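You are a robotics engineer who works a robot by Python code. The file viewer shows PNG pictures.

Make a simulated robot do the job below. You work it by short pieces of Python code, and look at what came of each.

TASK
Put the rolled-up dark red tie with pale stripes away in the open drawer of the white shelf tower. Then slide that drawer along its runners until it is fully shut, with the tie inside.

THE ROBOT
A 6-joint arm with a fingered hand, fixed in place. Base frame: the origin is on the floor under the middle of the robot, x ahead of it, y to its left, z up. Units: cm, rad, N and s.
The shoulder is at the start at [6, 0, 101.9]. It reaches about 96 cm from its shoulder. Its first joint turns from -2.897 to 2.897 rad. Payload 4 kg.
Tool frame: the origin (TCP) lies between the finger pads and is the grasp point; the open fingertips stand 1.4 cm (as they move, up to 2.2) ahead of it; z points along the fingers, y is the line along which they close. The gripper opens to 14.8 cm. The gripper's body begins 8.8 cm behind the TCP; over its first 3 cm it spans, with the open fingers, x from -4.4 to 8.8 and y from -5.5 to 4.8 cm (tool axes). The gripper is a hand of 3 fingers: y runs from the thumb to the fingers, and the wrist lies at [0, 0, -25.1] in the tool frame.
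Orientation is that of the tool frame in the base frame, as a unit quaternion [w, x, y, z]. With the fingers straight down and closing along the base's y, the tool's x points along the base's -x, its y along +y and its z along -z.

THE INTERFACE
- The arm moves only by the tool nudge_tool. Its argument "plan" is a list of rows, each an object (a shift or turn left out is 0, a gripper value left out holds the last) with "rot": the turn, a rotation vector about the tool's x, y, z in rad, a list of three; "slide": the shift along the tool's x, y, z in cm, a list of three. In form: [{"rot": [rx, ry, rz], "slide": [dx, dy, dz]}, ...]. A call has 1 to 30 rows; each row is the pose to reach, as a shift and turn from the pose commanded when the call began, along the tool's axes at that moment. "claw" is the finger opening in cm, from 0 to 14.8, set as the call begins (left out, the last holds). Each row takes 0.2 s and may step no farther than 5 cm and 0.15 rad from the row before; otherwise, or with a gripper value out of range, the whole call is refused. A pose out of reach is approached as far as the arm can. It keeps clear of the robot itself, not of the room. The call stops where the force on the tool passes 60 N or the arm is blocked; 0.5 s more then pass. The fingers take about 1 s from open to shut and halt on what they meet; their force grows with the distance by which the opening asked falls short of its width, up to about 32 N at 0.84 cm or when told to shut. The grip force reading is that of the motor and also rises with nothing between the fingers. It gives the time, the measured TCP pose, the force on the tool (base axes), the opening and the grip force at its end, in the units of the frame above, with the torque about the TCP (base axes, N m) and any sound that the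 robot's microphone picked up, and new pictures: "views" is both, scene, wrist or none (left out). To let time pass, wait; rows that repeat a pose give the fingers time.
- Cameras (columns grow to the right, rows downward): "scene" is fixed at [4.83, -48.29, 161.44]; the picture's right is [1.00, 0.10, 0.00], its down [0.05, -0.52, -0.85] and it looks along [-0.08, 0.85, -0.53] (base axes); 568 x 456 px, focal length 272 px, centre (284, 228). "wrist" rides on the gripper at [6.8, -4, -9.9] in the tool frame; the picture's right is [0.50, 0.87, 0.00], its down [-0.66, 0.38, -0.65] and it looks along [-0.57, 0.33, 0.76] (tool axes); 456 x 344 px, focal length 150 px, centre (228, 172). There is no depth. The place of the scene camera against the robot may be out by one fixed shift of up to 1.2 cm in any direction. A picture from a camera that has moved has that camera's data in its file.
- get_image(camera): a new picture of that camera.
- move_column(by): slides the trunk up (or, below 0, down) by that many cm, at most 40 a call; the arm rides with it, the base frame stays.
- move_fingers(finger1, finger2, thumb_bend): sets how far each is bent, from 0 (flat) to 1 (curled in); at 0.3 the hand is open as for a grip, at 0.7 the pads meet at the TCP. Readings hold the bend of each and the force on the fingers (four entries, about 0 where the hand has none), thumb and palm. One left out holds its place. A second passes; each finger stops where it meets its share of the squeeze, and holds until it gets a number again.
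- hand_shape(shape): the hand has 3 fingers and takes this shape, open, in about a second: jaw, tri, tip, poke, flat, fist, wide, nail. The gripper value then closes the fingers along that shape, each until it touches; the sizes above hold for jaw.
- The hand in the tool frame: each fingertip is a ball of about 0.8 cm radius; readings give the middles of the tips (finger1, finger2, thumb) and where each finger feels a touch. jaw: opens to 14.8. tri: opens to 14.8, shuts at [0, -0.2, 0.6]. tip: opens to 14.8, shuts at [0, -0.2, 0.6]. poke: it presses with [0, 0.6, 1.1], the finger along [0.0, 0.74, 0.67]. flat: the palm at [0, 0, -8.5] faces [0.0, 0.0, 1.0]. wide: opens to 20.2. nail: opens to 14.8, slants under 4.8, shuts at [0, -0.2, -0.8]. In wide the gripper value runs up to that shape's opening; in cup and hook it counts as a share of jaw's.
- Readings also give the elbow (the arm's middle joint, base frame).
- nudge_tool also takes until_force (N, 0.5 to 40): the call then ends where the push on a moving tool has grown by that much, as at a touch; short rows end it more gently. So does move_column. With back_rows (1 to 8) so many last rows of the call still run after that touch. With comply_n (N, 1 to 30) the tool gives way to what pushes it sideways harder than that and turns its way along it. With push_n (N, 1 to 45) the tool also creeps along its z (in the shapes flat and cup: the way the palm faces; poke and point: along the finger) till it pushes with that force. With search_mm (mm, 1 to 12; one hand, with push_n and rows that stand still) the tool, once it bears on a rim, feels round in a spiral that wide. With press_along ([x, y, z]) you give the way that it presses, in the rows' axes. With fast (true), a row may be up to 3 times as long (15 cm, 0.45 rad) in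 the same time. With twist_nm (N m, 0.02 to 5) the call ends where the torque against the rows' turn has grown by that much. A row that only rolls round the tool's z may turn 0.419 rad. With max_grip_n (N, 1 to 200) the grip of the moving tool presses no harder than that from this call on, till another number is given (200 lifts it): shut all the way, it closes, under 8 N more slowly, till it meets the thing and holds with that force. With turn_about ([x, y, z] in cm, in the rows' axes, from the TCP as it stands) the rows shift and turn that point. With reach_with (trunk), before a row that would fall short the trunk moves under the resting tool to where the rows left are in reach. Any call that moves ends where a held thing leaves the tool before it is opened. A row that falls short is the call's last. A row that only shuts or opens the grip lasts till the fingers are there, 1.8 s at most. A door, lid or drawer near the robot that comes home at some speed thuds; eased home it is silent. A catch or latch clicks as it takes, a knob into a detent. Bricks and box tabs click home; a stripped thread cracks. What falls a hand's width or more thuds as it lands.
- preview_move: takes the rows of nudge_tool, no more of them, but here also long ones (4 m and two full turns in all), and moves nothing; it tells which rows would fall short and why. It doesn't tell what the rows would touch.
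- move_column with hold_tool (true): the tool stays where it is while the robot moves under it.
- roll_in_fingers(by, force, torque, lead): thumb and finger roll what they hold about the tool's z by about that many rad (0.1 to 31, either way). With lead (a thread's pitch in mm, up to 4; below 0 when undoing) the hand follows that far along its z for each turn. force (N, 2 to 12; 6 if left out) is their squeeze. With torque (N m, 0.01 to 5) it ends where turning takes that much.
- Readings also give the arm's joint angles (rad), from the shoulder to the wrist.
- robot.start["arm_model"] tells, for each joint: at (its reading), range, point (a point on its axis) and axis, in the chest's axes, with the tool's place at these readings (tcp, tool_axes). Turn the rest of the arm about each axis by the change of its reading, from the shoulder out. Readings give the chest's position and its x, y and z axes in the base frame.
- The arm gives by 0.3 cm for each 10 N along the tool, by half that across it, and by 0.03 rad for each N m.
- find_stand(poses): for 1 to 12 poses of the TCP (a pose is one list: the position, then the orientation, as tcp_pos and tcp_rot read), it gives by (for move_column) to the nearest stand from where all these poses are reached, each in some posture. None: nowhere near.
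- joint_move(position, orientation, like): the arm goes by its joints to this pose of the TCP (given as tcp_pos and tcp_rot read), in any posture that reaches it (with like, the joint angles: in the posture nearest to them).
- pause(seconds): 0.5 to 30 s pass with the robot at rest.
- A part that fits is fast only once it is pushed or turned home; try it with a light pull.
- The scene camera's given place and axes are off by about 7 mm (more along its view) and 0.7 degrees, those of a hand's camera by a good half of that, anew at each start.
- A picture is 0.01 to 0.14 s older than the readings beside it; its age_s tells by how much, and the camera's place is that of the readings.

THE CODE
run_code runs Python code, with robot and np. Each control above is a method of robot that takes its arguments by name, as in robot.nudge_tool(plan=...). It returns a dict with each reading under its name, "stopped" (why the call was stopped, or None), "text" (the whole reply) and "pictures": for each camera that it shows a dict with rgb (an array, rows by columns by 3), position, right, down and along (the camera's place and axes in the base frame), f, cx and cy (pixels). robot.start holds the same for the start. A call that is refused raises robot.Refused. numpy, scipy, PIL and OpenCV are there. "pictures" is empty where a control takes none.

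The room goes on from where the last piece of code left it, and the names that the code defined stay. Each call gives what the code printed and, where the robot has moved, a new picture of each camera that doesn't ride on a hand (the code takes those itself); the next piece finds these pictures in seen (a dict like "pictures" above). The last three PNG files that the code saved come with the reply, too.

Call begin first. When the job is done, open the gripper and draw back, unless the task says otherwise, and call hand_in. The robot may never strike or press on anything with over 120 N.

Request:
begin()

```text
The code runs in /workdir/runs/start0.
clock: 0.0
tcp_pos: [30.89, 35.8, 122.75]
tcp_rot: [0.0, 0.0, 1.0, 0.0]
force: [0.2, 0.3, -0.1]
torque: [-0.01, 0.01, 0.0]
gripper_width: 14.79
grip_force: 0.1
shape: jaw
bend: [0.3, 0.3, 0.3]
finger forces: [0.1, 0.1, 0.0, 0.0, 0.1, 0.0]
fingertips: [[7.08, 4.05, 0.6], [-7.1, 4.06, 0.66], [-0.02, -8.18, 0.61]]
joint angles: [-0.962, 0.251, 0.0, 1.147, -0.757, 2.168, -1.367]
elbow: [13.71, 11.0, 138.93]
trunk travel left (down, up): [-45.0, 14.0]
chest position: [0.03, -0.02, 101.86]
chest axes: [[1.0, -0.0002, 0.0001], [0.0002, 1.0, -0.001], [-0.0001, 0.001, 1.0]]
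at 0 s; pictures: scene
```

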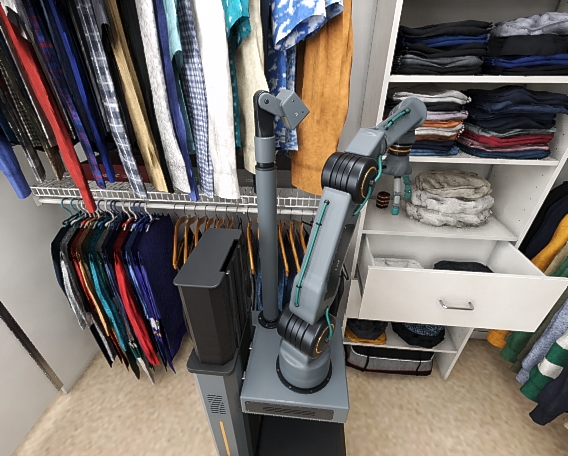

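```python
from PIL import Image
import numpy as np
print(robot.start.keys())
print(robot.start['arm_model'])
s=robot.get_image(camera='scene'); print(s.keys()); print(s['text'])
w=robot.get_image(camera='wrist'); print(w['text'])
def save(p,name,crop=None,k=2):
    im=Image.fromarray(np.asarray(p['rgb']).astype(np.uint8))
    if crop: im=im.crop(crop)
    im=im.resize((int(im.width*k),int(im.height*k)),Image.LANCZOS); im.save(name)
S0=s['pictures']['scene'];W0=w['pictures']['wrist']
for p in (S0,W0): print({k:v for k,v in p.items() if k!='rgb'})
save(S0,'s.png',(330,90,568,390),4); save(W0,'w.png',None,2.5)
```

```text
dict_keys(['stopped', 'text', 'clock', 'tcp_pos', 'tcp_rot', 'force', 'torque', 'gripper_width', 'grip_force', 'shape', 'bend', 'finger forces', 'fingertips', 'joint angles', 'elbow', 'trunk travel left (down, up)', 'chest position', 'chest axes', 'pictures', 'arm_model'])
{'at': [-0.9615, 0.25185, 0.0, 1.14651, -0.75712, 2.16805, -1.36624], 'range': [[-2.86234, 2.86234], [-1.46608, 2.05949], [0.0, 0.0], [0.03491, 2.56563], [-2.86234, 2.86234], [-2.86234, 2.86234], [-3.00197, 3.00197]], 'point': [[6.01, -0.09, -16.55], [6.01, -0.11, 0.05], [7.69, 2.29, 11.45], [13.69, 10.86, 37.1], [18.95, 18.38, 42.53], [30.9, 35.51, 46.18], [30.9, 35.52, 39.18]], 'axis': [[-0.0001, 0.001, -1.0], [-0.8201, 0.5723, 0.0007], [0.0, 0.0, 0.0], [-0.8201, 0.5723, 0.0007], [0.5638, 0.8077, 0.1723], [-0.1758, 0.8484, -0.4993], [0.0, 0.0011, -1.0]], 'slides': [False, False, False, False, False, False, False], 'tcp': [30.9, 35.54, 21.11], 'tool_axes': [[-1.0, 0.0002, 0.0], [0.0002, 1.0, 0.0011], [0.0, 0.0011, -1.0]]}
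dict_keys(['stopped', 'text', 'taken', 'pictures'])
taken
taken
{'position': array([  4.83, -48.29, 161.44]), 'right': array([0.9951, 0.0984, 0.    ]), 'down': array([ 0.0518, -0.5236, -0.8504]), 'along': array([-0.0837,  0.8462, -0.5262]), 'f': 272.5, 'cx': 284.0, 'cy': 228.0, 'age_s': 0.061}
{'position': array([ 23.91,  31.77, 132.84]), 'right': array([-4.989e-01,  8.666e-01, -8.000e-04]), 'down': array([0.656 , 0.3783, 0.6531]), 'along': array([ 0.5664,  0.3254, -0.7572]), 'f': 150.2, 'cx': 228.0, 'cy': 172.0, 'age_s': 0.023}
at 0 s; pictures: s.png, w.png
```

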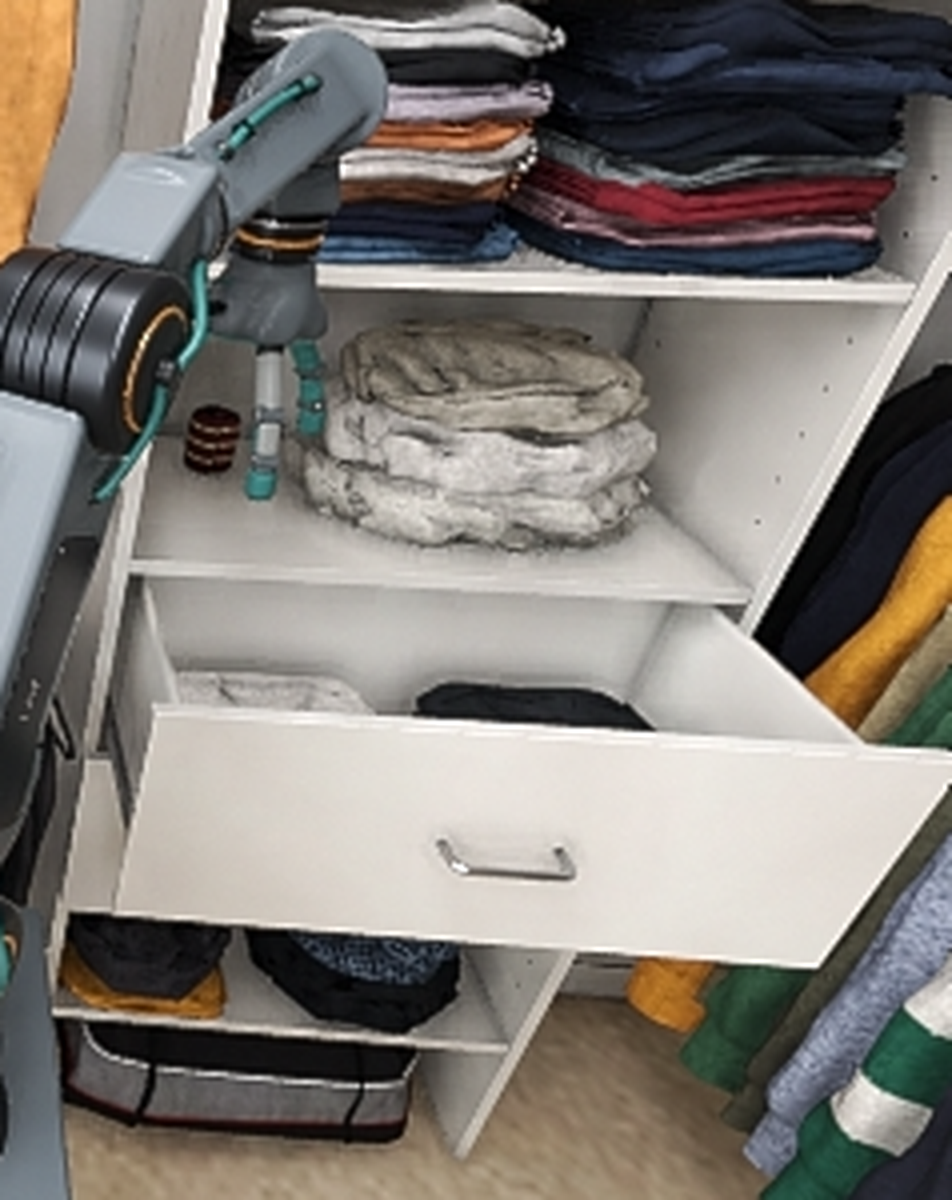

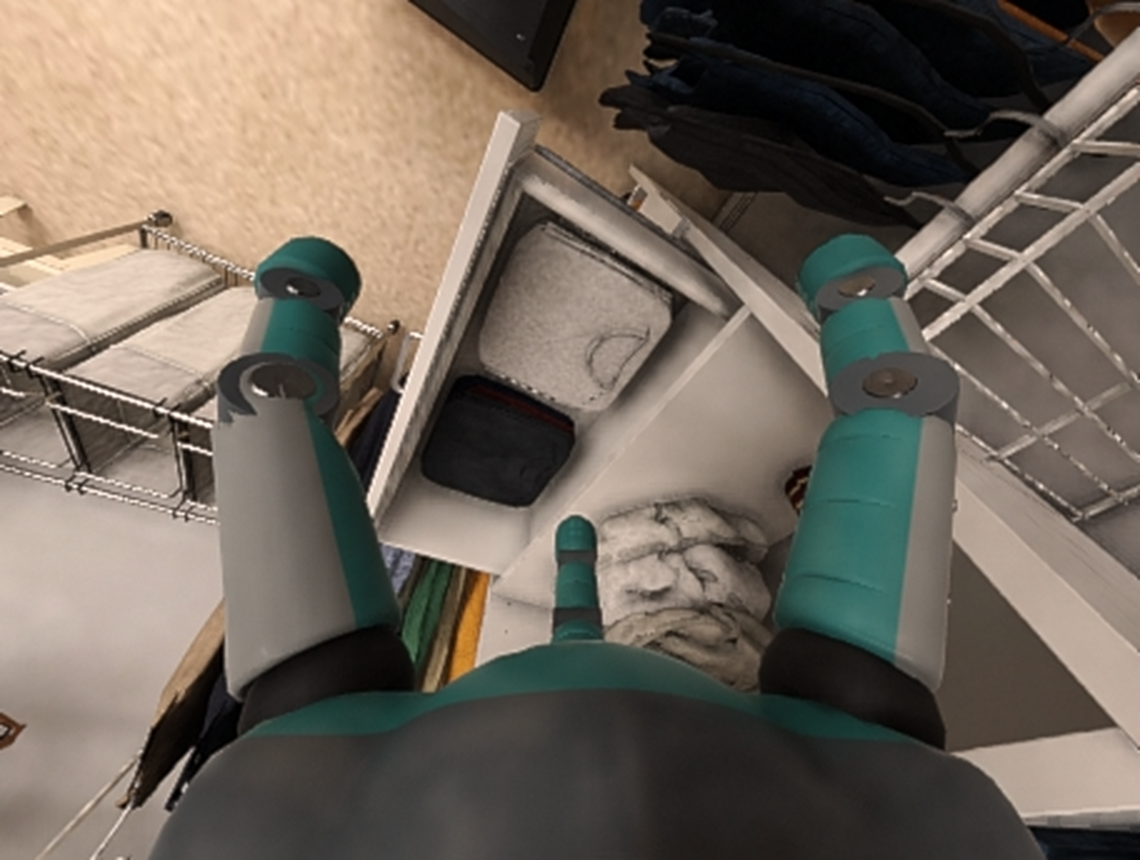

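```python
from scipy.spatial.transform import Rotation as R
np.set_printoptions(precision=2,suppress=True)
def ray(p,u,v):
    d=p['along']+p['right']*(u-p['cx'])/p['f']+p['down']*(v-p['cy'])/p['f']
    return np.array(p['position']),d/np.linalg.norm(d)
def tri(*obs):
    A=np.zeros((3,3));b=np.zeros(3);rs=[]
    for p,u,v in obs:
        o,d=ray(p,u,v);M=np.eye(3)-np.outer(d,d);A+=M;b+=M@o;rs.append((M,o))
    x=np.linalg.solve(A,b)
    return x,[round(float(np.linalg.norm(M@(x-o))),2) for M,o in rs]
def proj(p,x):
    d=np.array(x)-p['position'];z=d@p['along']
    return np.array([p['cx']+p['f']*(d@p['right'])/z,p['cy']+p['f']*(d@p['down'])/z])
def onplane(p,u,v,ax,val):
    o,d=ray(p,u,v);return o+d*(val-o[ax])/d[ax]
sc=lambda u,v:(S0,330+u/4,90+v/4)
wr=lambda u,v:(W0,u/2.5,v/2.5)
print('tie',tri(sc(211,440),wr(808,490)))
print('front TL',tri(sc(155,712),wr(518,120)))
print('shelf L',tri(sc(133,562),wr(748,308)))
print('shelf R',tri(sc(750,597),wr(495,582)))
print('drawer inner R',tri(sc(862,742),wr(382,535)))
save(S0,'s.png',(360,170,430,240),12); save(W0,'w.png',(130,20,350,260),5)
```

```text
tie (array([ 39.32,  71.55, 105.14]), [0.31, 0.31])
front TL (array([26.85, 28.85, 98.7 ]), [0.47, 0.47])
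shelf L (array([28.33, 52.71, 99.53]), [0.43, 0.43])
shelf R (array([91.45, 53.96, 97.73]), [0.55, 0.55])
drawer inner R (array([87.52, 31.73, 97.16]), [0.75, 0.75])
at 0 s; pictures: s.png, w.png
```

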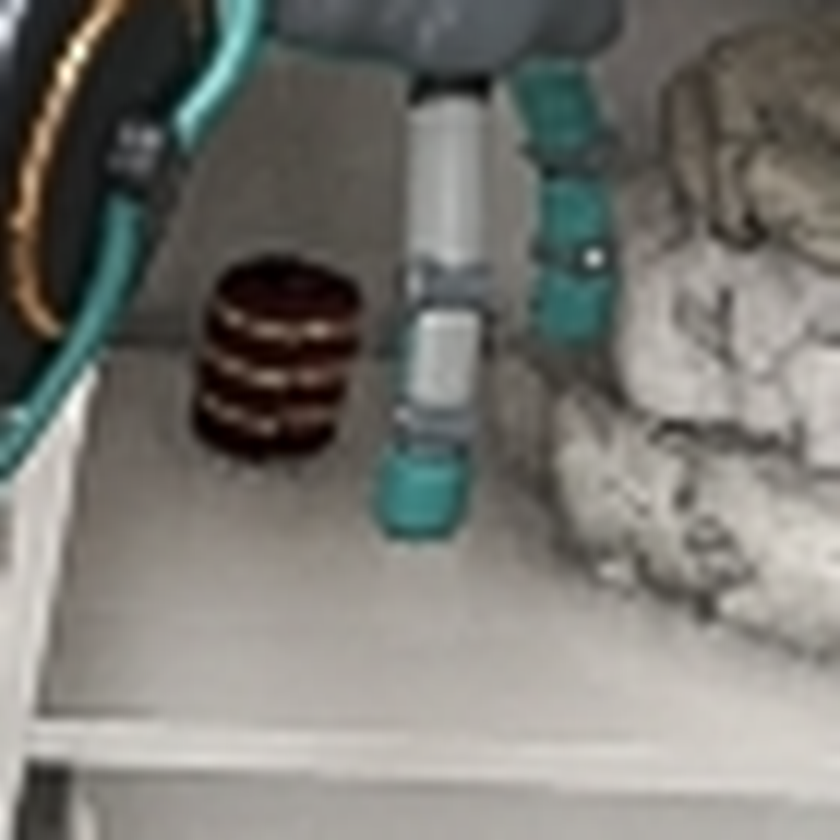

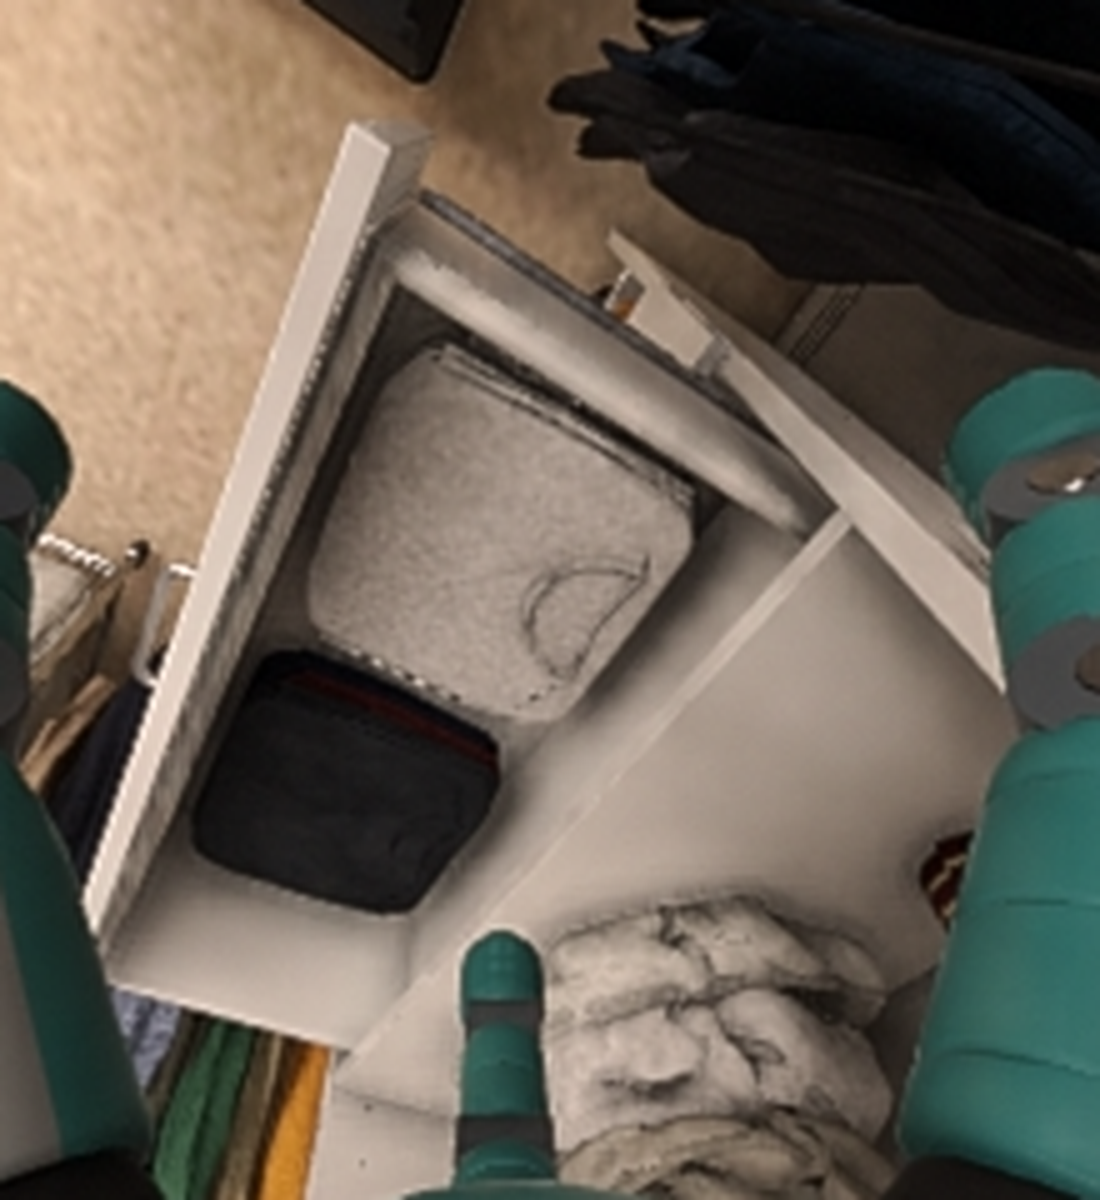

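```python
for nm,(u,v) in dict(upshelfTop=(600,275),upshelfBot=(600,293),upR=(912,292),lowshelf=(300,1035),drawerslot=(90,912)).items():
    print(nm,onplane(*sc(u,v),1,53.))
for nm,(u,v) in dict(BL=(117,912),BR=(812,965),TL=(155,712),TR=(950,757),h1=(441,845),h2=(560,852)).items():
    print(nm,onplane(*sc(u,v),1,28.3))
print('tie base',onplane(S0,360+265/12,170+430/12,2,99),onplane(S0,360+265/12,170+460/12,2,99))
print('pile L',onplane(S0,360+560/12,170+560/12,2,99),onplane(S0,360+720/12,170+620/12,2,99))
print('back',onplane(S0,360+140/12,170+340/12,2,99))
cur=dict(robot.start)
def q2R(q): return R.from_quat([q[1],q[2],q[3],q[0]])
def R2q(r):
    q=r.as_quat();return [float(q[3]),float(q[0]),float(q[1]),float(q[2])]
cmd={'p':np.array(cur['tcp_pos'],float),'R':q2R(cur['tcp_rot'])}
def rows_to(p,Rt,step=3.0,astep=0.1,p0=None,R0=None):
    p0=cmd['p'] if p0 is None else p0;R0=cmd['R'] if R0 is None else R0
    d=R0.inv().apply(np.array(p,float)-p0);rv=(R0.inv()*Rt).as_rotvec()
    n=int(max(1,np.ceil(np.linalg.norm(d)/step),np.ceil(np.linalg.norm(rv)/astep)))
    return [{'rot':(rv*(i+1)/n).tolist(),'slide':(d*(i+1)/n).tolist()} for i in range(n)]
def show(r):
    print({k:r[k] for k in ('stopped','tcp_pos','tcp_rot','force','gripper_width','grip_force','finger forces','joint angles','elbow','trunk travel left (down, up)') if k in r})
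def sync(r):
    global cur
    cur=r;cmd['p']=np.array(r['tcp_pos'],float);cmd['R']=q2R(r['tcp_rot'])
def go(p,Rt=None,step=3.0,astep=0.1,**kw):
    global cur
    Rt=cmd['R'] if Rt is None else Rt
    rows=rows_to(p,Rt,step,astep);assert len(rows)<=30,len(rows)
    r=robot.nudge_tool(plan=rows,**kw);show(r)
    if r['stopped'] or np.linalg.norm(np.array(r['tcp_pos'])-p)>1.0: sync(r);print(r['text'])
    else: cur=r;cmd['p']=np.array(p,float);cmd['R']=Rt
    return r
def ori(tilt,roll,az=90):
    # fingers down, tool x=-X; roll about own axis; then lean fingers toward azimuth az by tilt
    base=q2R([0,0,1,0])*R.from_rotvec([0,0,np.radians(roll)])
    a=np.radians(az);ax=np.array([np.sin(a),-np.cos(a),0])
    return R.from_rotvec(ax*np.radians(tilt))*base
for roll in (0,60,120,180,-60,-120):
    Rt=ori(40,roll);M=Rt.as_matrix()
    print(roll,'z',M[:,2],'cam',Rt.apply([6.8,-4,-9.9]),'look',Rt.apply([-.57,.33,.76]))
    print(robot.preview_move(plan=rows_to([40,42,115],Rt,4,0.12))['text'])
```

```text
upshelfTop [ 64.53  53.   131.53]
upshelfBot [ 65.11  53.   129.91]
upR [ 90.45  53.   130.83]
lowshelf [63.51 53.   22.41]
drawerslot [31.47 53.   44.32]
BL [27.6  28.3  73.19]
BR [92.58 28.3  73.36]
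TL [27.18 28.3  99.11]
TR [91.44 28.3  99.62]
h1 [55.18 28.3  85.56]
h2 [65.54 28.3  85.75]
tie base [41.75 77.98 99.  ] [41.2  75.21 99.  ]
pile L [50.89 67.76 99.  ] [55.59 63.6  99.  ]
back [38.06 86.33 99.  ]
0 z [ 0.    0.64 -0.77] cam [-6.8  -9.43  5.01] look [ 0.57  0.74 -0.37]
every row is in reach
fingertips at the last pose, as now bent (base frame): [[32.9, 45.4, 117.4], [47.1, 45.4, 117.4], [40.0, 36.0, 109.4]]
60 z [ 0.    0.64 -0.77] cam [-6.86 -3.38 10.08] look [ 0.57  0.24 -0.79]
every row is in reach
fingertips at the last pose, as now bent (base frame): [[40.0, 48.5, 120.0], [47.1, 39.1, 112.1], [32.9, 39.1, 112.1]]
120 z [ 0.    0.64 -0.77] cam [-0.06 -0.32 12.65] look [ 0.   -0.02 -1.01]
every row is in reach
fingertips at the last pose, as now bent (base frame): [[47.1, 45.4, 117.4], [40.0, 36.0, 109.4], [32.9, 45.4, 117.4]]
180 z [ 0.    0.64 -0.77] cam [ 6.8  -3.3  10.15] look [-0.57  0.24 -0.79]
every row is in reach
fingertips at the last pose, as now bent (base frame): [[47.1, 39.1, 112.1], [32.9, 39.1, 112.1], [40.0, 48.5, 120.0]]
-60 z [ 0.    0.64 -0.77] cam [  0.06 -12.41   2.51] look [-0.    0.99 -0.16]
every row is in reach
fingertips at the last pose, as now bent (base frame): [[32.9, 39.1, 112.1], [40.0, 48.5, 120.0], [47.1, 39.1, 112.1]]
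-120 z [ 0.    0.64 -0.77] cam [ 6.86 -9.34  5.08] look [-0.57  0.74 -0.37]
would fall short: row 17, 18, 19 (row 17: joint 6 at its end (1 is at the shoulder); short by 1.0 cm and 0.157 rad; another posture of the arm reaches the last pose; with reach_with the robot looks for a place from which the rows are in reach)
fingertips at the last pose, as now bent (base frame): [[40.0, 36.0, 109.4], [32.9, 45.4, 117.4], [47.1, 45.4, 117.4]]
at 0 s; pictures: scene
```

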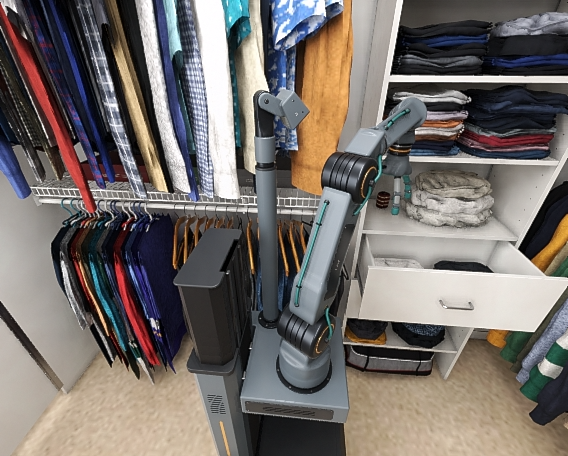

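```python
r=go([40,42,119],ori(20,-60),views='both')
W1=r['pictures']['wrist'];save(W1,'w1.png',None,2.5)
r=go([52,42,116],ori(20,-60),views='both')
W2=r['pictures']['wrist'];save(W2,'w2.png',None,2.5)
```

```text
{'stopped': None, 'tcp_pos': [39.91, 41.97, 119.13], 'tcp_rot': [0.088, -0.493, 0.852, 0.15], 'force': [0.8, -0.4, -0.5], 'gripper_width': 14.79, 'grip_force': 0.0, 'finger forces': [0.1, 0.0, 0.1, 0.0, 0.0, 0.0], 'joint angles': [-0.777, 0.337, 0.0, 1.19, -0.241, 1.637, -2.351], 'elbow': [17.69, 11.65, 137.4], 'trunk travel left (down, up)': [-45.0, 14.0]}
{'stopped': None, 'tcp_pos': [52.09, 42.04, 116.05], 'tcp_rot': [0.087, -0.493, 0.853, 0.15], 'force': [-0.3, -0.4, 0.8], 'gripper_width': 14.79, 'grip_force': 0.0, 'finger forces': [0.0, 0.0, 0.0, 0.0, 0.1, 0.1], 'joint angles': [-0.627, 0.648, 0.0, 0.759, -0.305, 1.848, -2.559], 'elbow': [27.72, 15.3, 130.75], 'trunk travel left (down, up)': [-45.0, 14.0]}
at 5 s; pictures: scene, w1.png, w2.png
```

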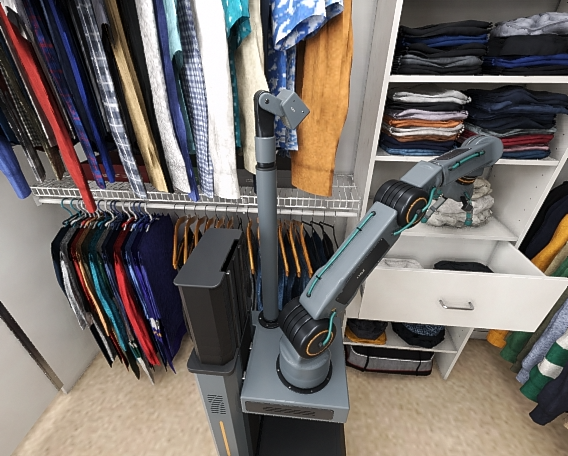

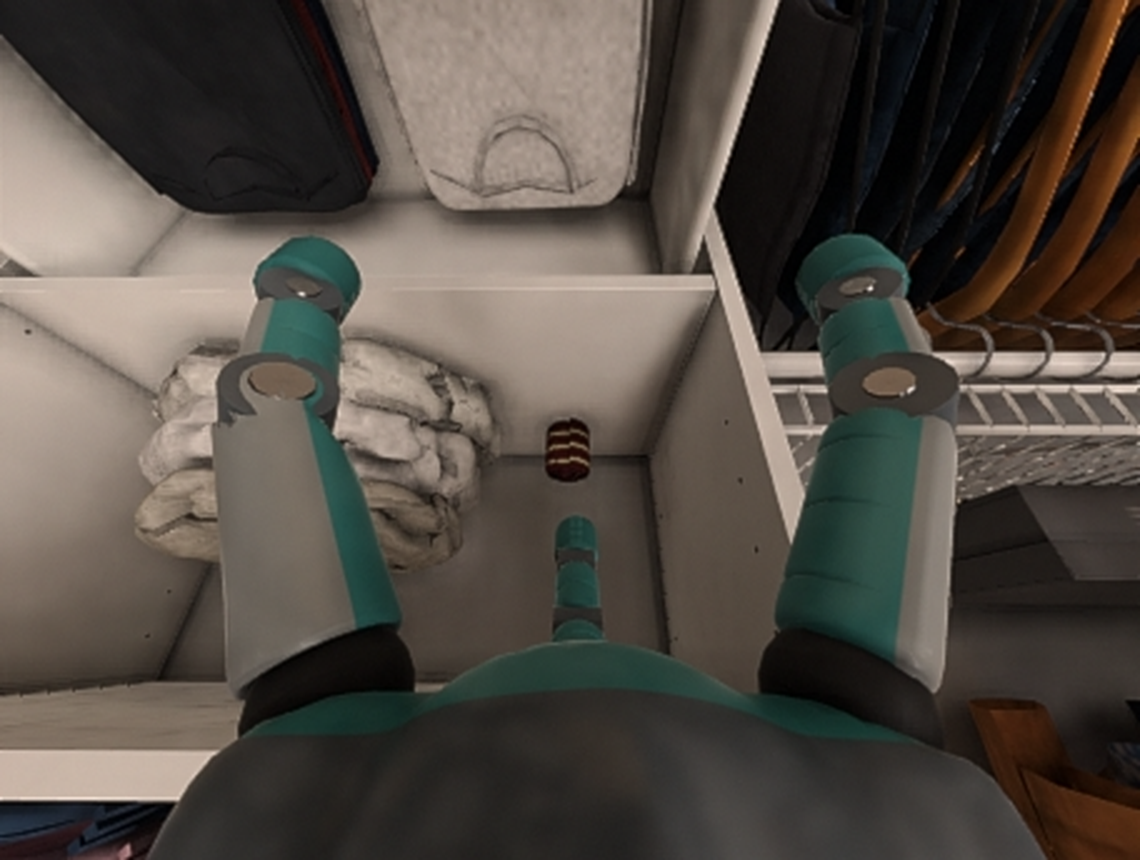

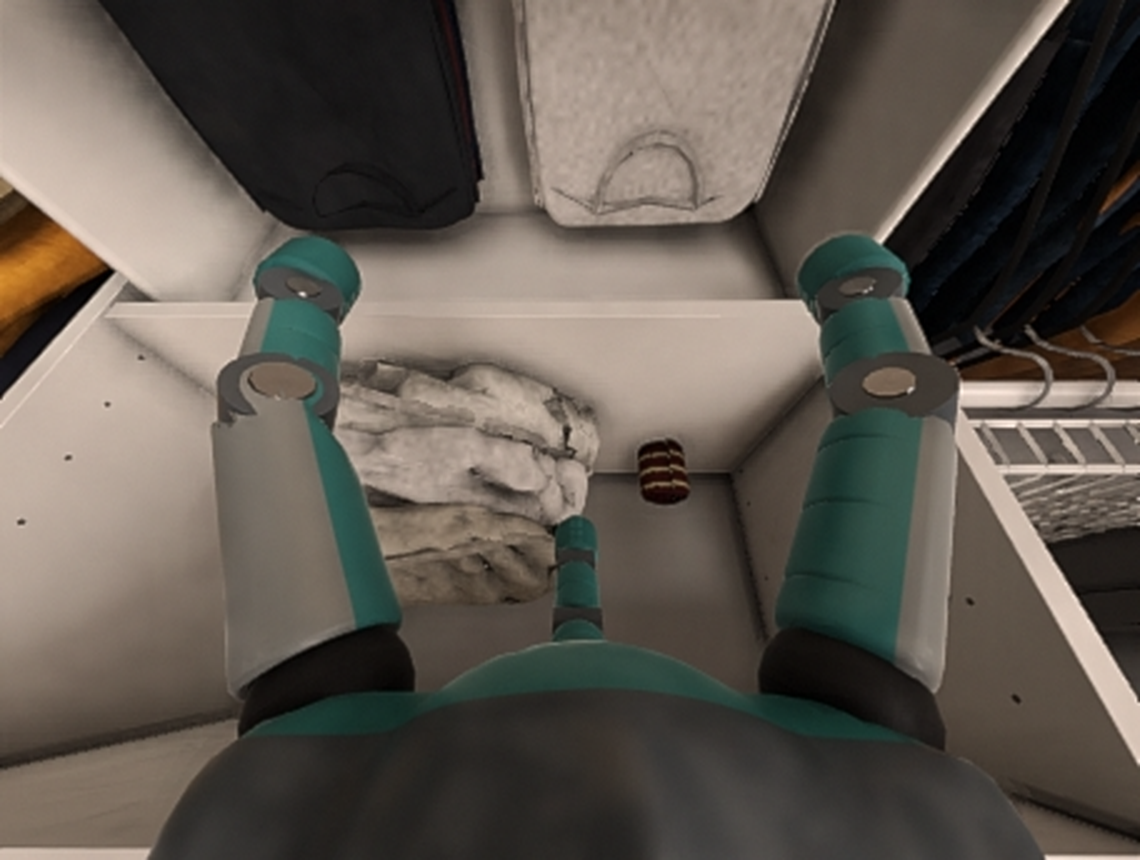

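```python
S1=seen['scene']
a=lambda u,v:(W1,u/2.5,v/2.5);b=lambda u,v:(W2,u/2.5,v/2.5)
print('tie centre',tri(a(568,450),b(663,471)),tri(a(568,450),b(663,471),(S0,360+277/12,170+360/12)))
print('back-left corner',tri(a(648,456),b(733,473)))
print('shelf front left',tri(a(714,290),sc(133,562),wr(748,308)))
print('shelf front right',tri(b(108,317),sc(750,597),wr(495,582)))
print('drawer back-left floor',tri(a(648,198),b(755,203)))
print('collar L',tri(a(478,193),b(597,212)),'collar R',tri(a(575,193),b(697,208)))
print('collar top',tri(a(524,116),b(657,131)))
print('dark collar',tri(a(240,150),b(357,165)))
print('pile left',tri(a(497,440),b(599,450)))
save(W1,'w1.png',(180,140,280,220),10);save(W2,'w2.png',(215,150,315,230),10);save(S1,'s.png',(350,140,450,250),9)
```

```text
tie centre (array([ 40.29,  75.59, 103.74]), [0.06, 0.06]) (array([ 40.48,  74.45, 104.14]), [0.28, 0.09, 0.25])
back-left corner (array([ 28.21,  82.56, 101.18]), [0.15, 0.15])
shelf front left (array([28.18, 52.5 , 99.98]), [0.36, 0.59, 0.32])
shelf front right (array([91.63, 54.17, 97.93]), [0.61, 0.27, 0.85])
drawer back-left floor (array([30.5 , 56.96, 78.08]), [0.47, 0.47])
collar L (array([49.49, 52.76, 85.91]), [0.06, 0.06]) collar R (array([39.55, 52.97, 85.19]), [0.09, 0.09])
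collar top (array([44.38, 47.33, 82.97]), [0.02, 0.02])
dark collar (array([71.44, 49.1 , 85.12]), [0.09, 0.09])
pile left (array([ 48.82,  71.12, 103.79]), [0.8, 0.8])
at 5 s; pictures: w1.png, w2.png, s.png
```

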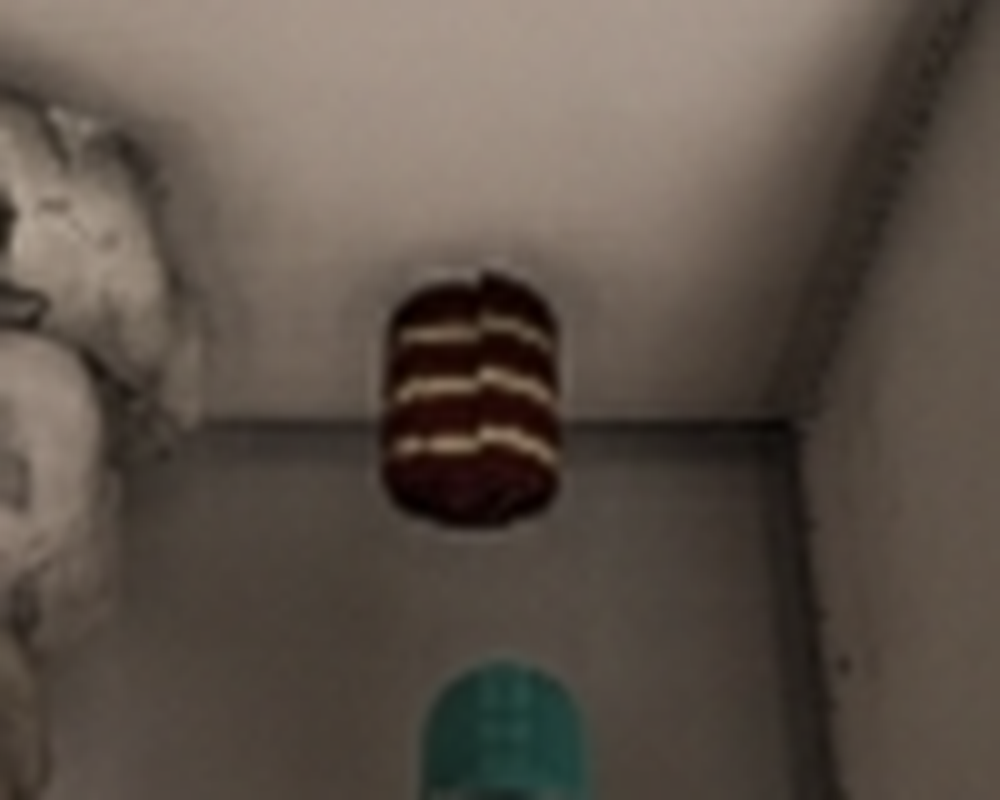

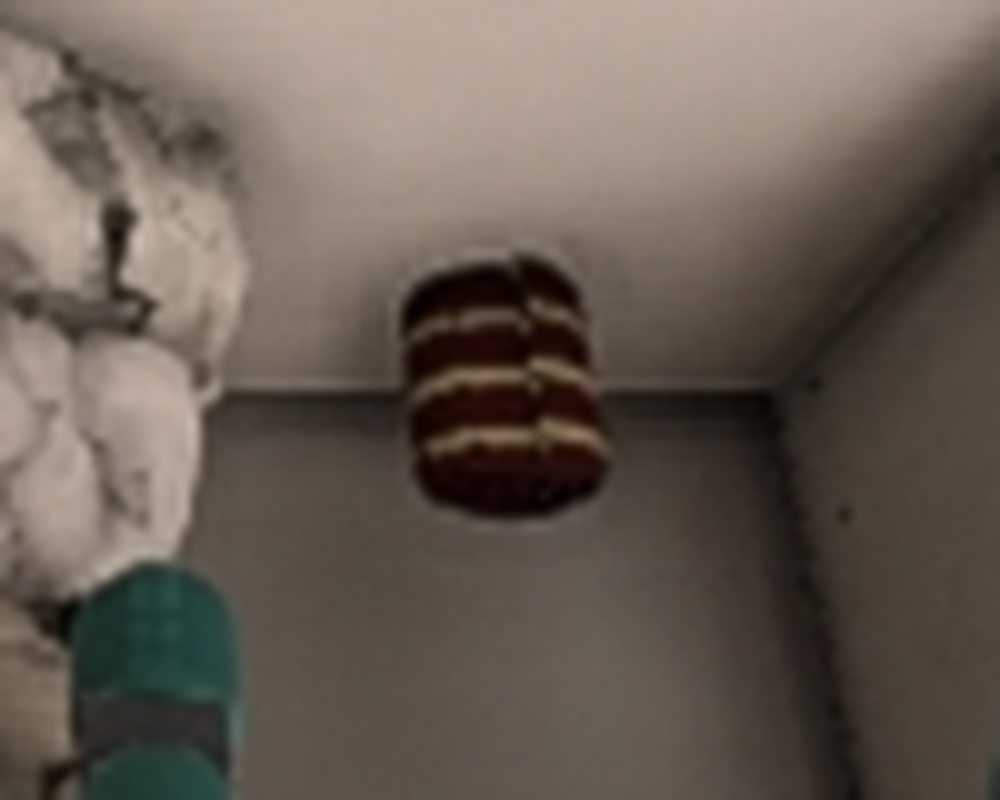

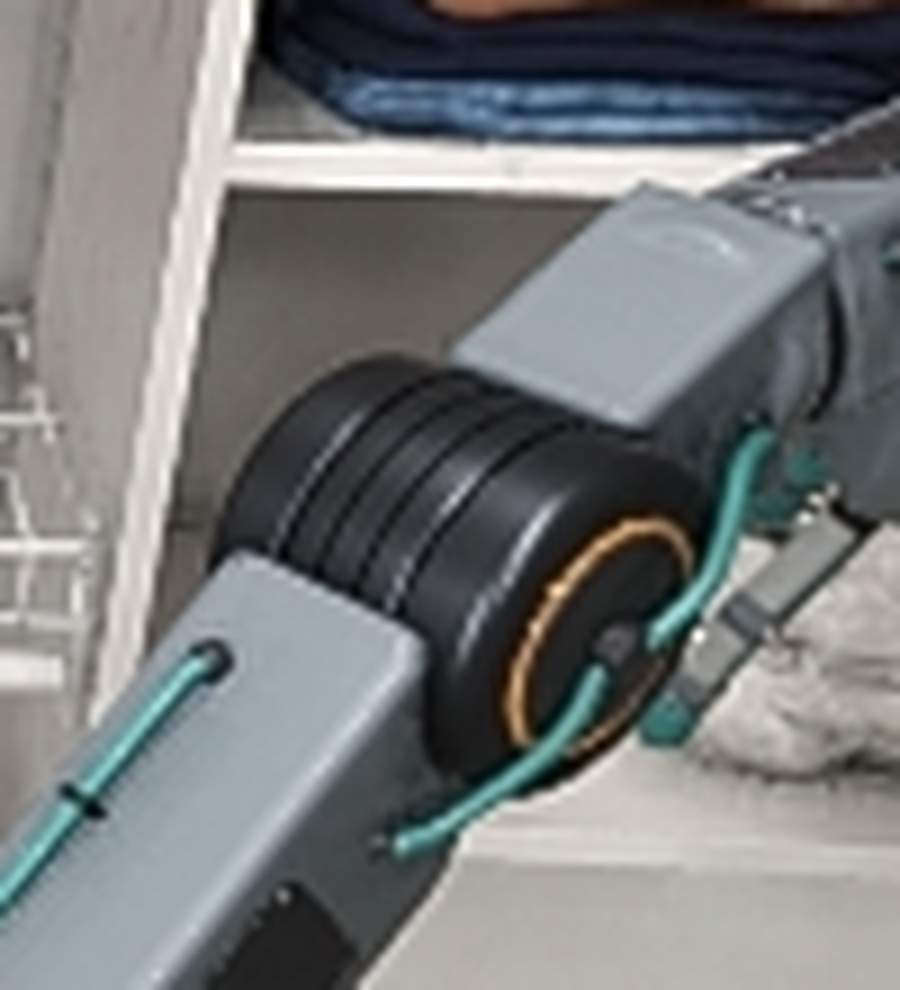

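```python
from PIL import ImageDraw
from scipy.optimize import least_squares
AM=robot.start['arm_model']
def fk(q,chest):
    P=np.array(AM['point'],float);A=np.array(AM['axis'],float);t=np.array(AM['tcp'],float);T=np.array(AM['tool_axes'],float)
    for i in range(7):
        if i==2: continue
        r_=R.from_rotvec(A[i]/np.linalg.norm(A[i])*(q[i]-AM['at'][i]))
        P[i+1:]=P[i]+r_.apply(P[i+1:]-P[i]) if i<6 else P[i+1:]
        if i<6:A[i+1:]=r_.apply(A[i+1:])
        t=P[i]+r_.apply(t-P[i]);T=r_.apply(T)
    c=np.array(chest);return P+c,A,t+c,T.T
def overlay(S,rd,name,crop,k):
    P,A,t,T=fk(rd['joint angles'],rd['chest position'])
    im=Image.fromarray(np.asarray(S['rgb']).astype(np.uint8)).crop(crop);im=im.resize((im.width*k,im.height*k),Image.LANCZOS);d=ImageDraw.Draw(im)
    f=lambda x:tuple((proj(S,x)-crop[:2])*k)
    d.line([f(P[1]),f(P[3]),f(P[4]),f(P[5]),f(t)],fill='red',width=2)
    d.line([f(P[5]-6*A[5]),f(P[5])],fill='yellow',width=2)
    c=np.array(f(P[5]));rr=5*S['f']/((P[5]-S['position'])@S['along'])*k
    d.ellipse([*(c-rr),*(c+rr)],outline='lime');im.save(name)
    print(P[5],A[4],A[5],t)
overlay(S0,robot.start,'s0.png',(320,80,450,230),7)
overlay(S1,cur,'s1.png',(380,110,520,250),7)
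def ik(p,Rt,q0,chest):
    idx=[0,1,3,4,5,6]
    def res(x):
        q=np.zeros(7);q[idx]=x;P,A,t,T=fk(q,chest)
        return np.r_[t-p,30*(R.from_matrix(T)*Rt.inv()).as_rotvec()]
    s=least_squares(res,np.array(q0)[idx]);q=np.zeros(7);q[idx]=s.x;return q,s.cost
for th in (45,50,55):
  for h in (101.9,108,114):
    q,c=ik(np.array([40.3,75.5,103.8]),ori(th,-60),cur['joint angles'],[0,0,h]);P,A,t,T=fk(q,[0,0,h])
    print(th,h,q,round(c,3),'elbow',P[3],'wrist',P[5],'ax5',A[4],'ax6',A[5])
```

```text
[ 30.89  35.47 148.06] [0.56 0.81 0.17] [-0.18  0.85 -0.5 ] [ 30.9   35.51 122.99]
[ 51.99  33.33 139.65] [0.8  0.58 0.16] [-0.05  0.98 -0.17] [ 52.01  41.92 116.1 ]
45 101.9 [-1.04  1.06  0.    0.51  0.18  1.07 -2.03] 0.0 elbow [ 24.41  30.95 117.72] wrist [ 40.3   57.77 121.53] ax5 [0.51 0.86 0.  ] ax6 [-0.48  0.86  0.16]
45 108 [-1.04  1.06  0.    0.72  0.34  0.86 -2.11] 0.0 elbow [ 24.35  30.84 124.1 ] wrist [ 40.3   57.77 121.53] ax5 [ 0.5   0.84 -0.2 ] ax6 [-0.42  0.89  0.18]
45 114 [-1.04  1.1   0.    0.82  0.48  0.73 -2.2 ] 0.0 elbow [ 24.7   31.42 128.49] wrist [ 40.3   57.77 121.53] ax5 [ 0.48  0.81 -0.34] ax6 [-0.35  0.91  0.21]
50 101.9 [-1.02  0.98  0.    0.74  0.41  0.86 -2.14] 0.0 elbow [ 23.99  29.47 120.76] wrist [ 40.3   56.29 119.91] ax5 [ 0.51  0.85 -0.15] ax6 [-0.4   0.88  0.27]
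50 108 [-1.02  1.01  0.    0.87  0.58  0.71 -2.27] 0.0 elbow [ 24.28  29.93 125.81] wrist [ 40.3   56.29 119.91] ax5 [ 0.49  0.81 -0.3 ] ax6 [-0.29  0.91  0.3 ]
50 114 [-1.02  1.07  0.    0.94  0.76  0.61 -2.42] 0.0 elbow [ 24.8   30.79 129.68] wrist [ 40.3   56.29 119.91] ax5 [ 0.47  0.77 -0.42] ax6 [-0.17  0.93  0.33]
55 101.9 [-1.01  0.93  0.    0.89  0.66  0.71 -2.32] 0.0 elbow [ 23.85  28.53 122.29] wrist [ 40.3   54.96 118.18] ax5 [ 0.51  0.82 -0.25] ax6 [-0.25  0.88  0.39]
55 108 [-1.01  0.98  0.    0.99  0.87  0.61 -2.51] 0.0 elbow [ 24.34  29.32 126.77] wrist [ 40.3   54.96 118.18] ax5 [ 0.49  0.78 -0.39] ax6 [-0.09  0.9   0.42]
55 114 [-1.01  1.05  0.    1.04  1.08  0.55 -2.72] 0.0 elbow [ 24.99  30.36 130.28] wrist [ 40.3   54.96 118.18] ax5 [ 0.46  0.74 -0.49] ax6 [0.09 0.9  0.42]
at 5 s; pictures: s0.png, s1.png
```

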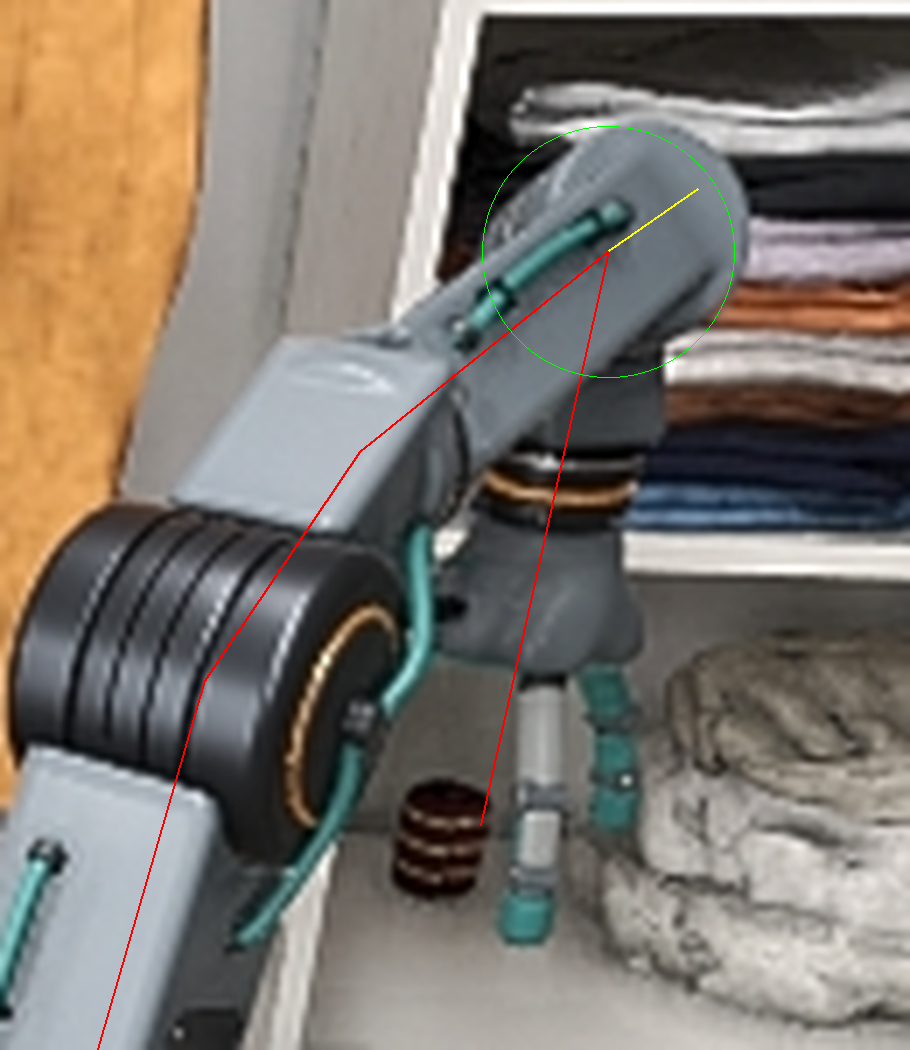

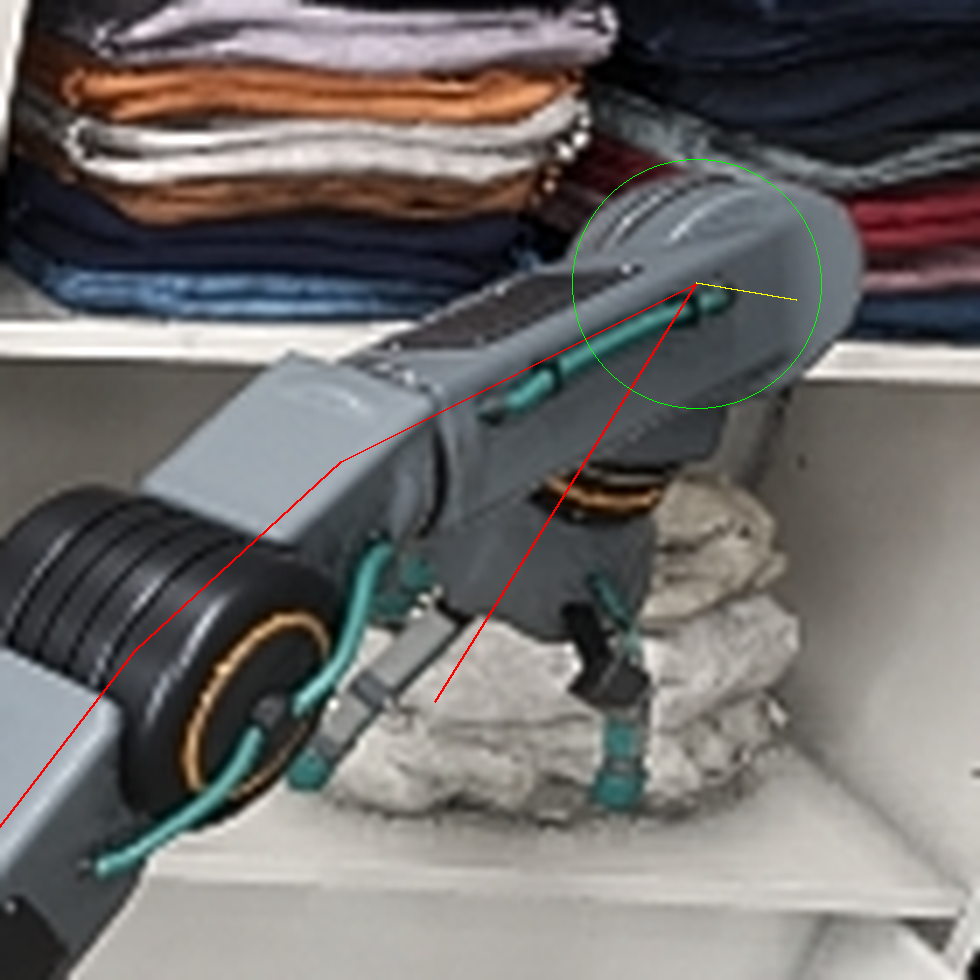

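```python
def tri_line(*obs):
    # line parallel to x: intersect the rays in the y-z plane
    A=np.zeros((2,2));b_=np.zeros(2)
    for p,u,v in obs:
        o,d=ray(p,u,v);o=o[1:];d=d[1:]/np.linalg.norm(d[1:]);M=np.eye(2)-np.outer(d,d);A+=M;b_+=M@o
    return np.linalg.solve(A,b_)
print('upper shelf lower edge',tri_line(a(100,750),b(100,848),(S1,350+400/9,140+190/9)))
for y in (52,53,54): print(y,onplane(*a(100,750),1,y),onplane(*a(100,799),1,y),onplane(*b(100,848),1,y),onplane(*a(568,289),1,y),onplane(*b(568,316),1,y))
r=go([40.3,50,111],ori(50,-60),claw=10,views='both')
W3=r['pictures']['wrist'];save(W3,'w3.png',None,2.5);print(r['fingertips'])
```

```text
upper shelf lower edge [ 52.42 129.94]
52 [ 60.22  52.   129.93] [ 59.26  52.   131.48] [ 70.52  52.   129.74] [ 40.19  52.   100.97] [ 52.27  52.   100.9 ]
53 [ 61.19  53.   130.12] [ 60.18  53.   131.76] [ 71.4   53.   130.08] [40.2  53.   99.78] [52.28 53.   99.85]
54 [ 62.16  54.   130.32] [ 61.11  54.   132.03] [ 72.29  54.   130.43] [40.21 54.   98.59] [52.29 54.   98.81]
{'stopped': None, 'tcp_pos': [40.49, 49.78, 111.35], 'tcp_rot': [0.211, -0.452, 0.787, 0.362], 'force': [0.1, -0.7, 0.8], 'gripper_width': 9.77, 'grip_force': 0.0, 'finger forces': [0.0, 0.0, 0.0, 0.0, 0.0, 0.0], 'joint angles': [-0.728, 0.332, 0.0, 1.689, 0.78, 0.859, -2.761], 'elbow': [18.08, 10.92, 137.66], 'trunk travel left (down, up)': [-45.0, 14.0]}
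[[5.0, 2.88, 0.55], [-5.03, 2.92, 0.61], [0.02, -5.78, 0.62]]
at 7 s; pictures: scene, w3.png
```

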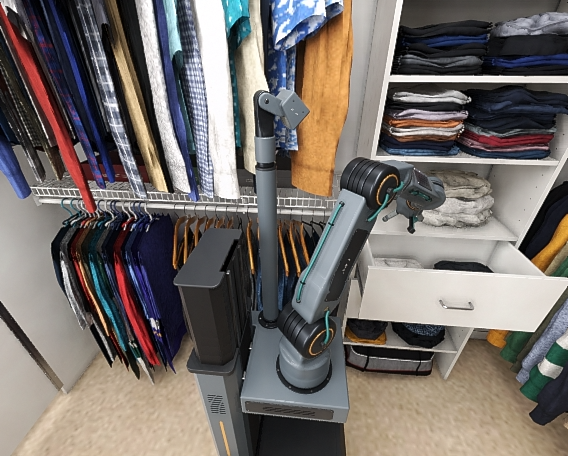

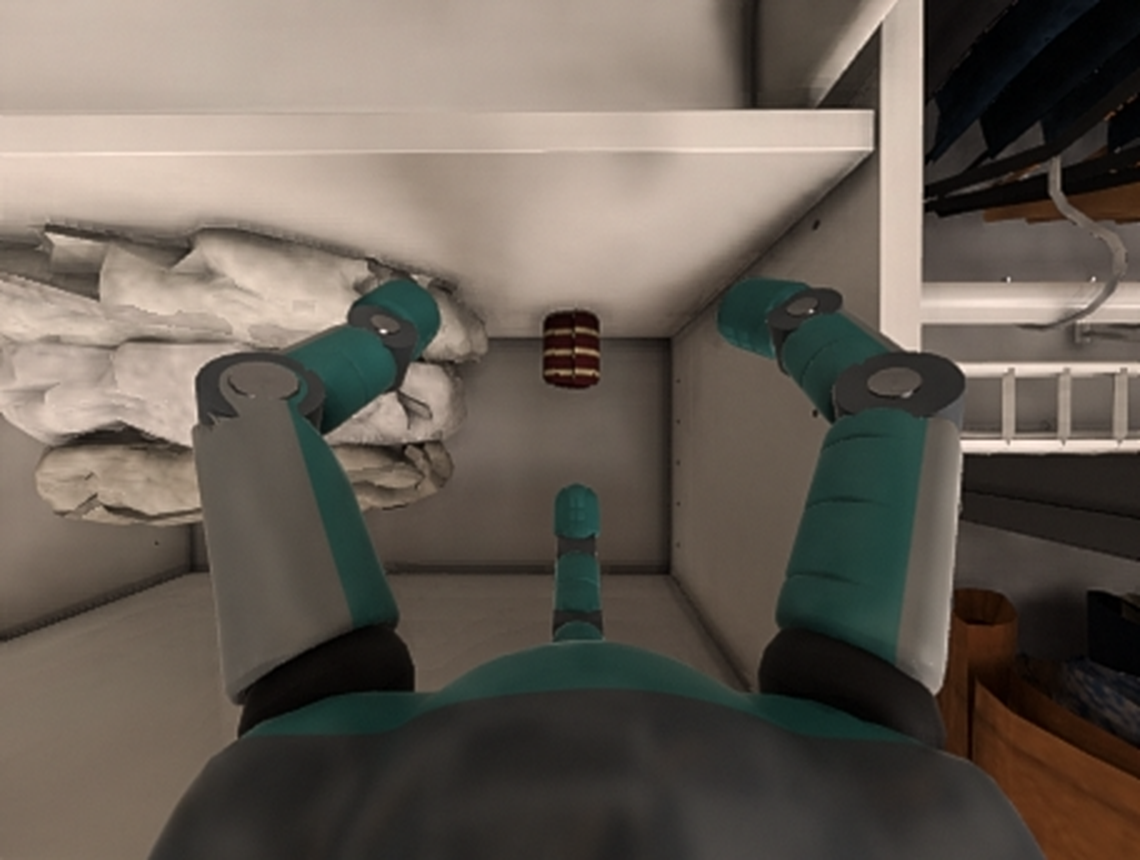

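```python
r=go([40.3,63,106.5],ori(50,-60),step=2,until_force=6,views='both')
W4=r['pictures']['wrist'];save(W4,'w4.png',None,2.5);print(r['fingertips'],W4['position'])
save(W3,'w3z.png',(190,100,290,180),10);save(W4,'w4z.png',(190,100,290,180),10)
```

```text
{'stopped': None, 'tcp_pos': [40.36, 62.94, 106.65], 'tcp_rot': [0.212, -0.452, 0.786, 0.366], 'force': [-0.2, 0.2, 0.0], 'gripper_width': 9.77, 'grip_force': 0.0, 'finger forces': [0.0, 0.0, 0.0, 0.1, 0.0, 0.1], 'joint angles': [-0.904, 0.604, 0.0, 1.384, 0.757, 0.724, -2.543], 'elbow': [21.71, 19.91, 132.13], 'trunk travel left (down, up)': [-45.0, 14.0]}
[[5.0, 2.88, 0.55], [-5.03, 2.92, 0.61], [0.02, -5.78, 0.62]] [ 40.14  50.3  106.88]
at 13 s; pictures: scene, w4.png, w3z.png, w4z.png
```

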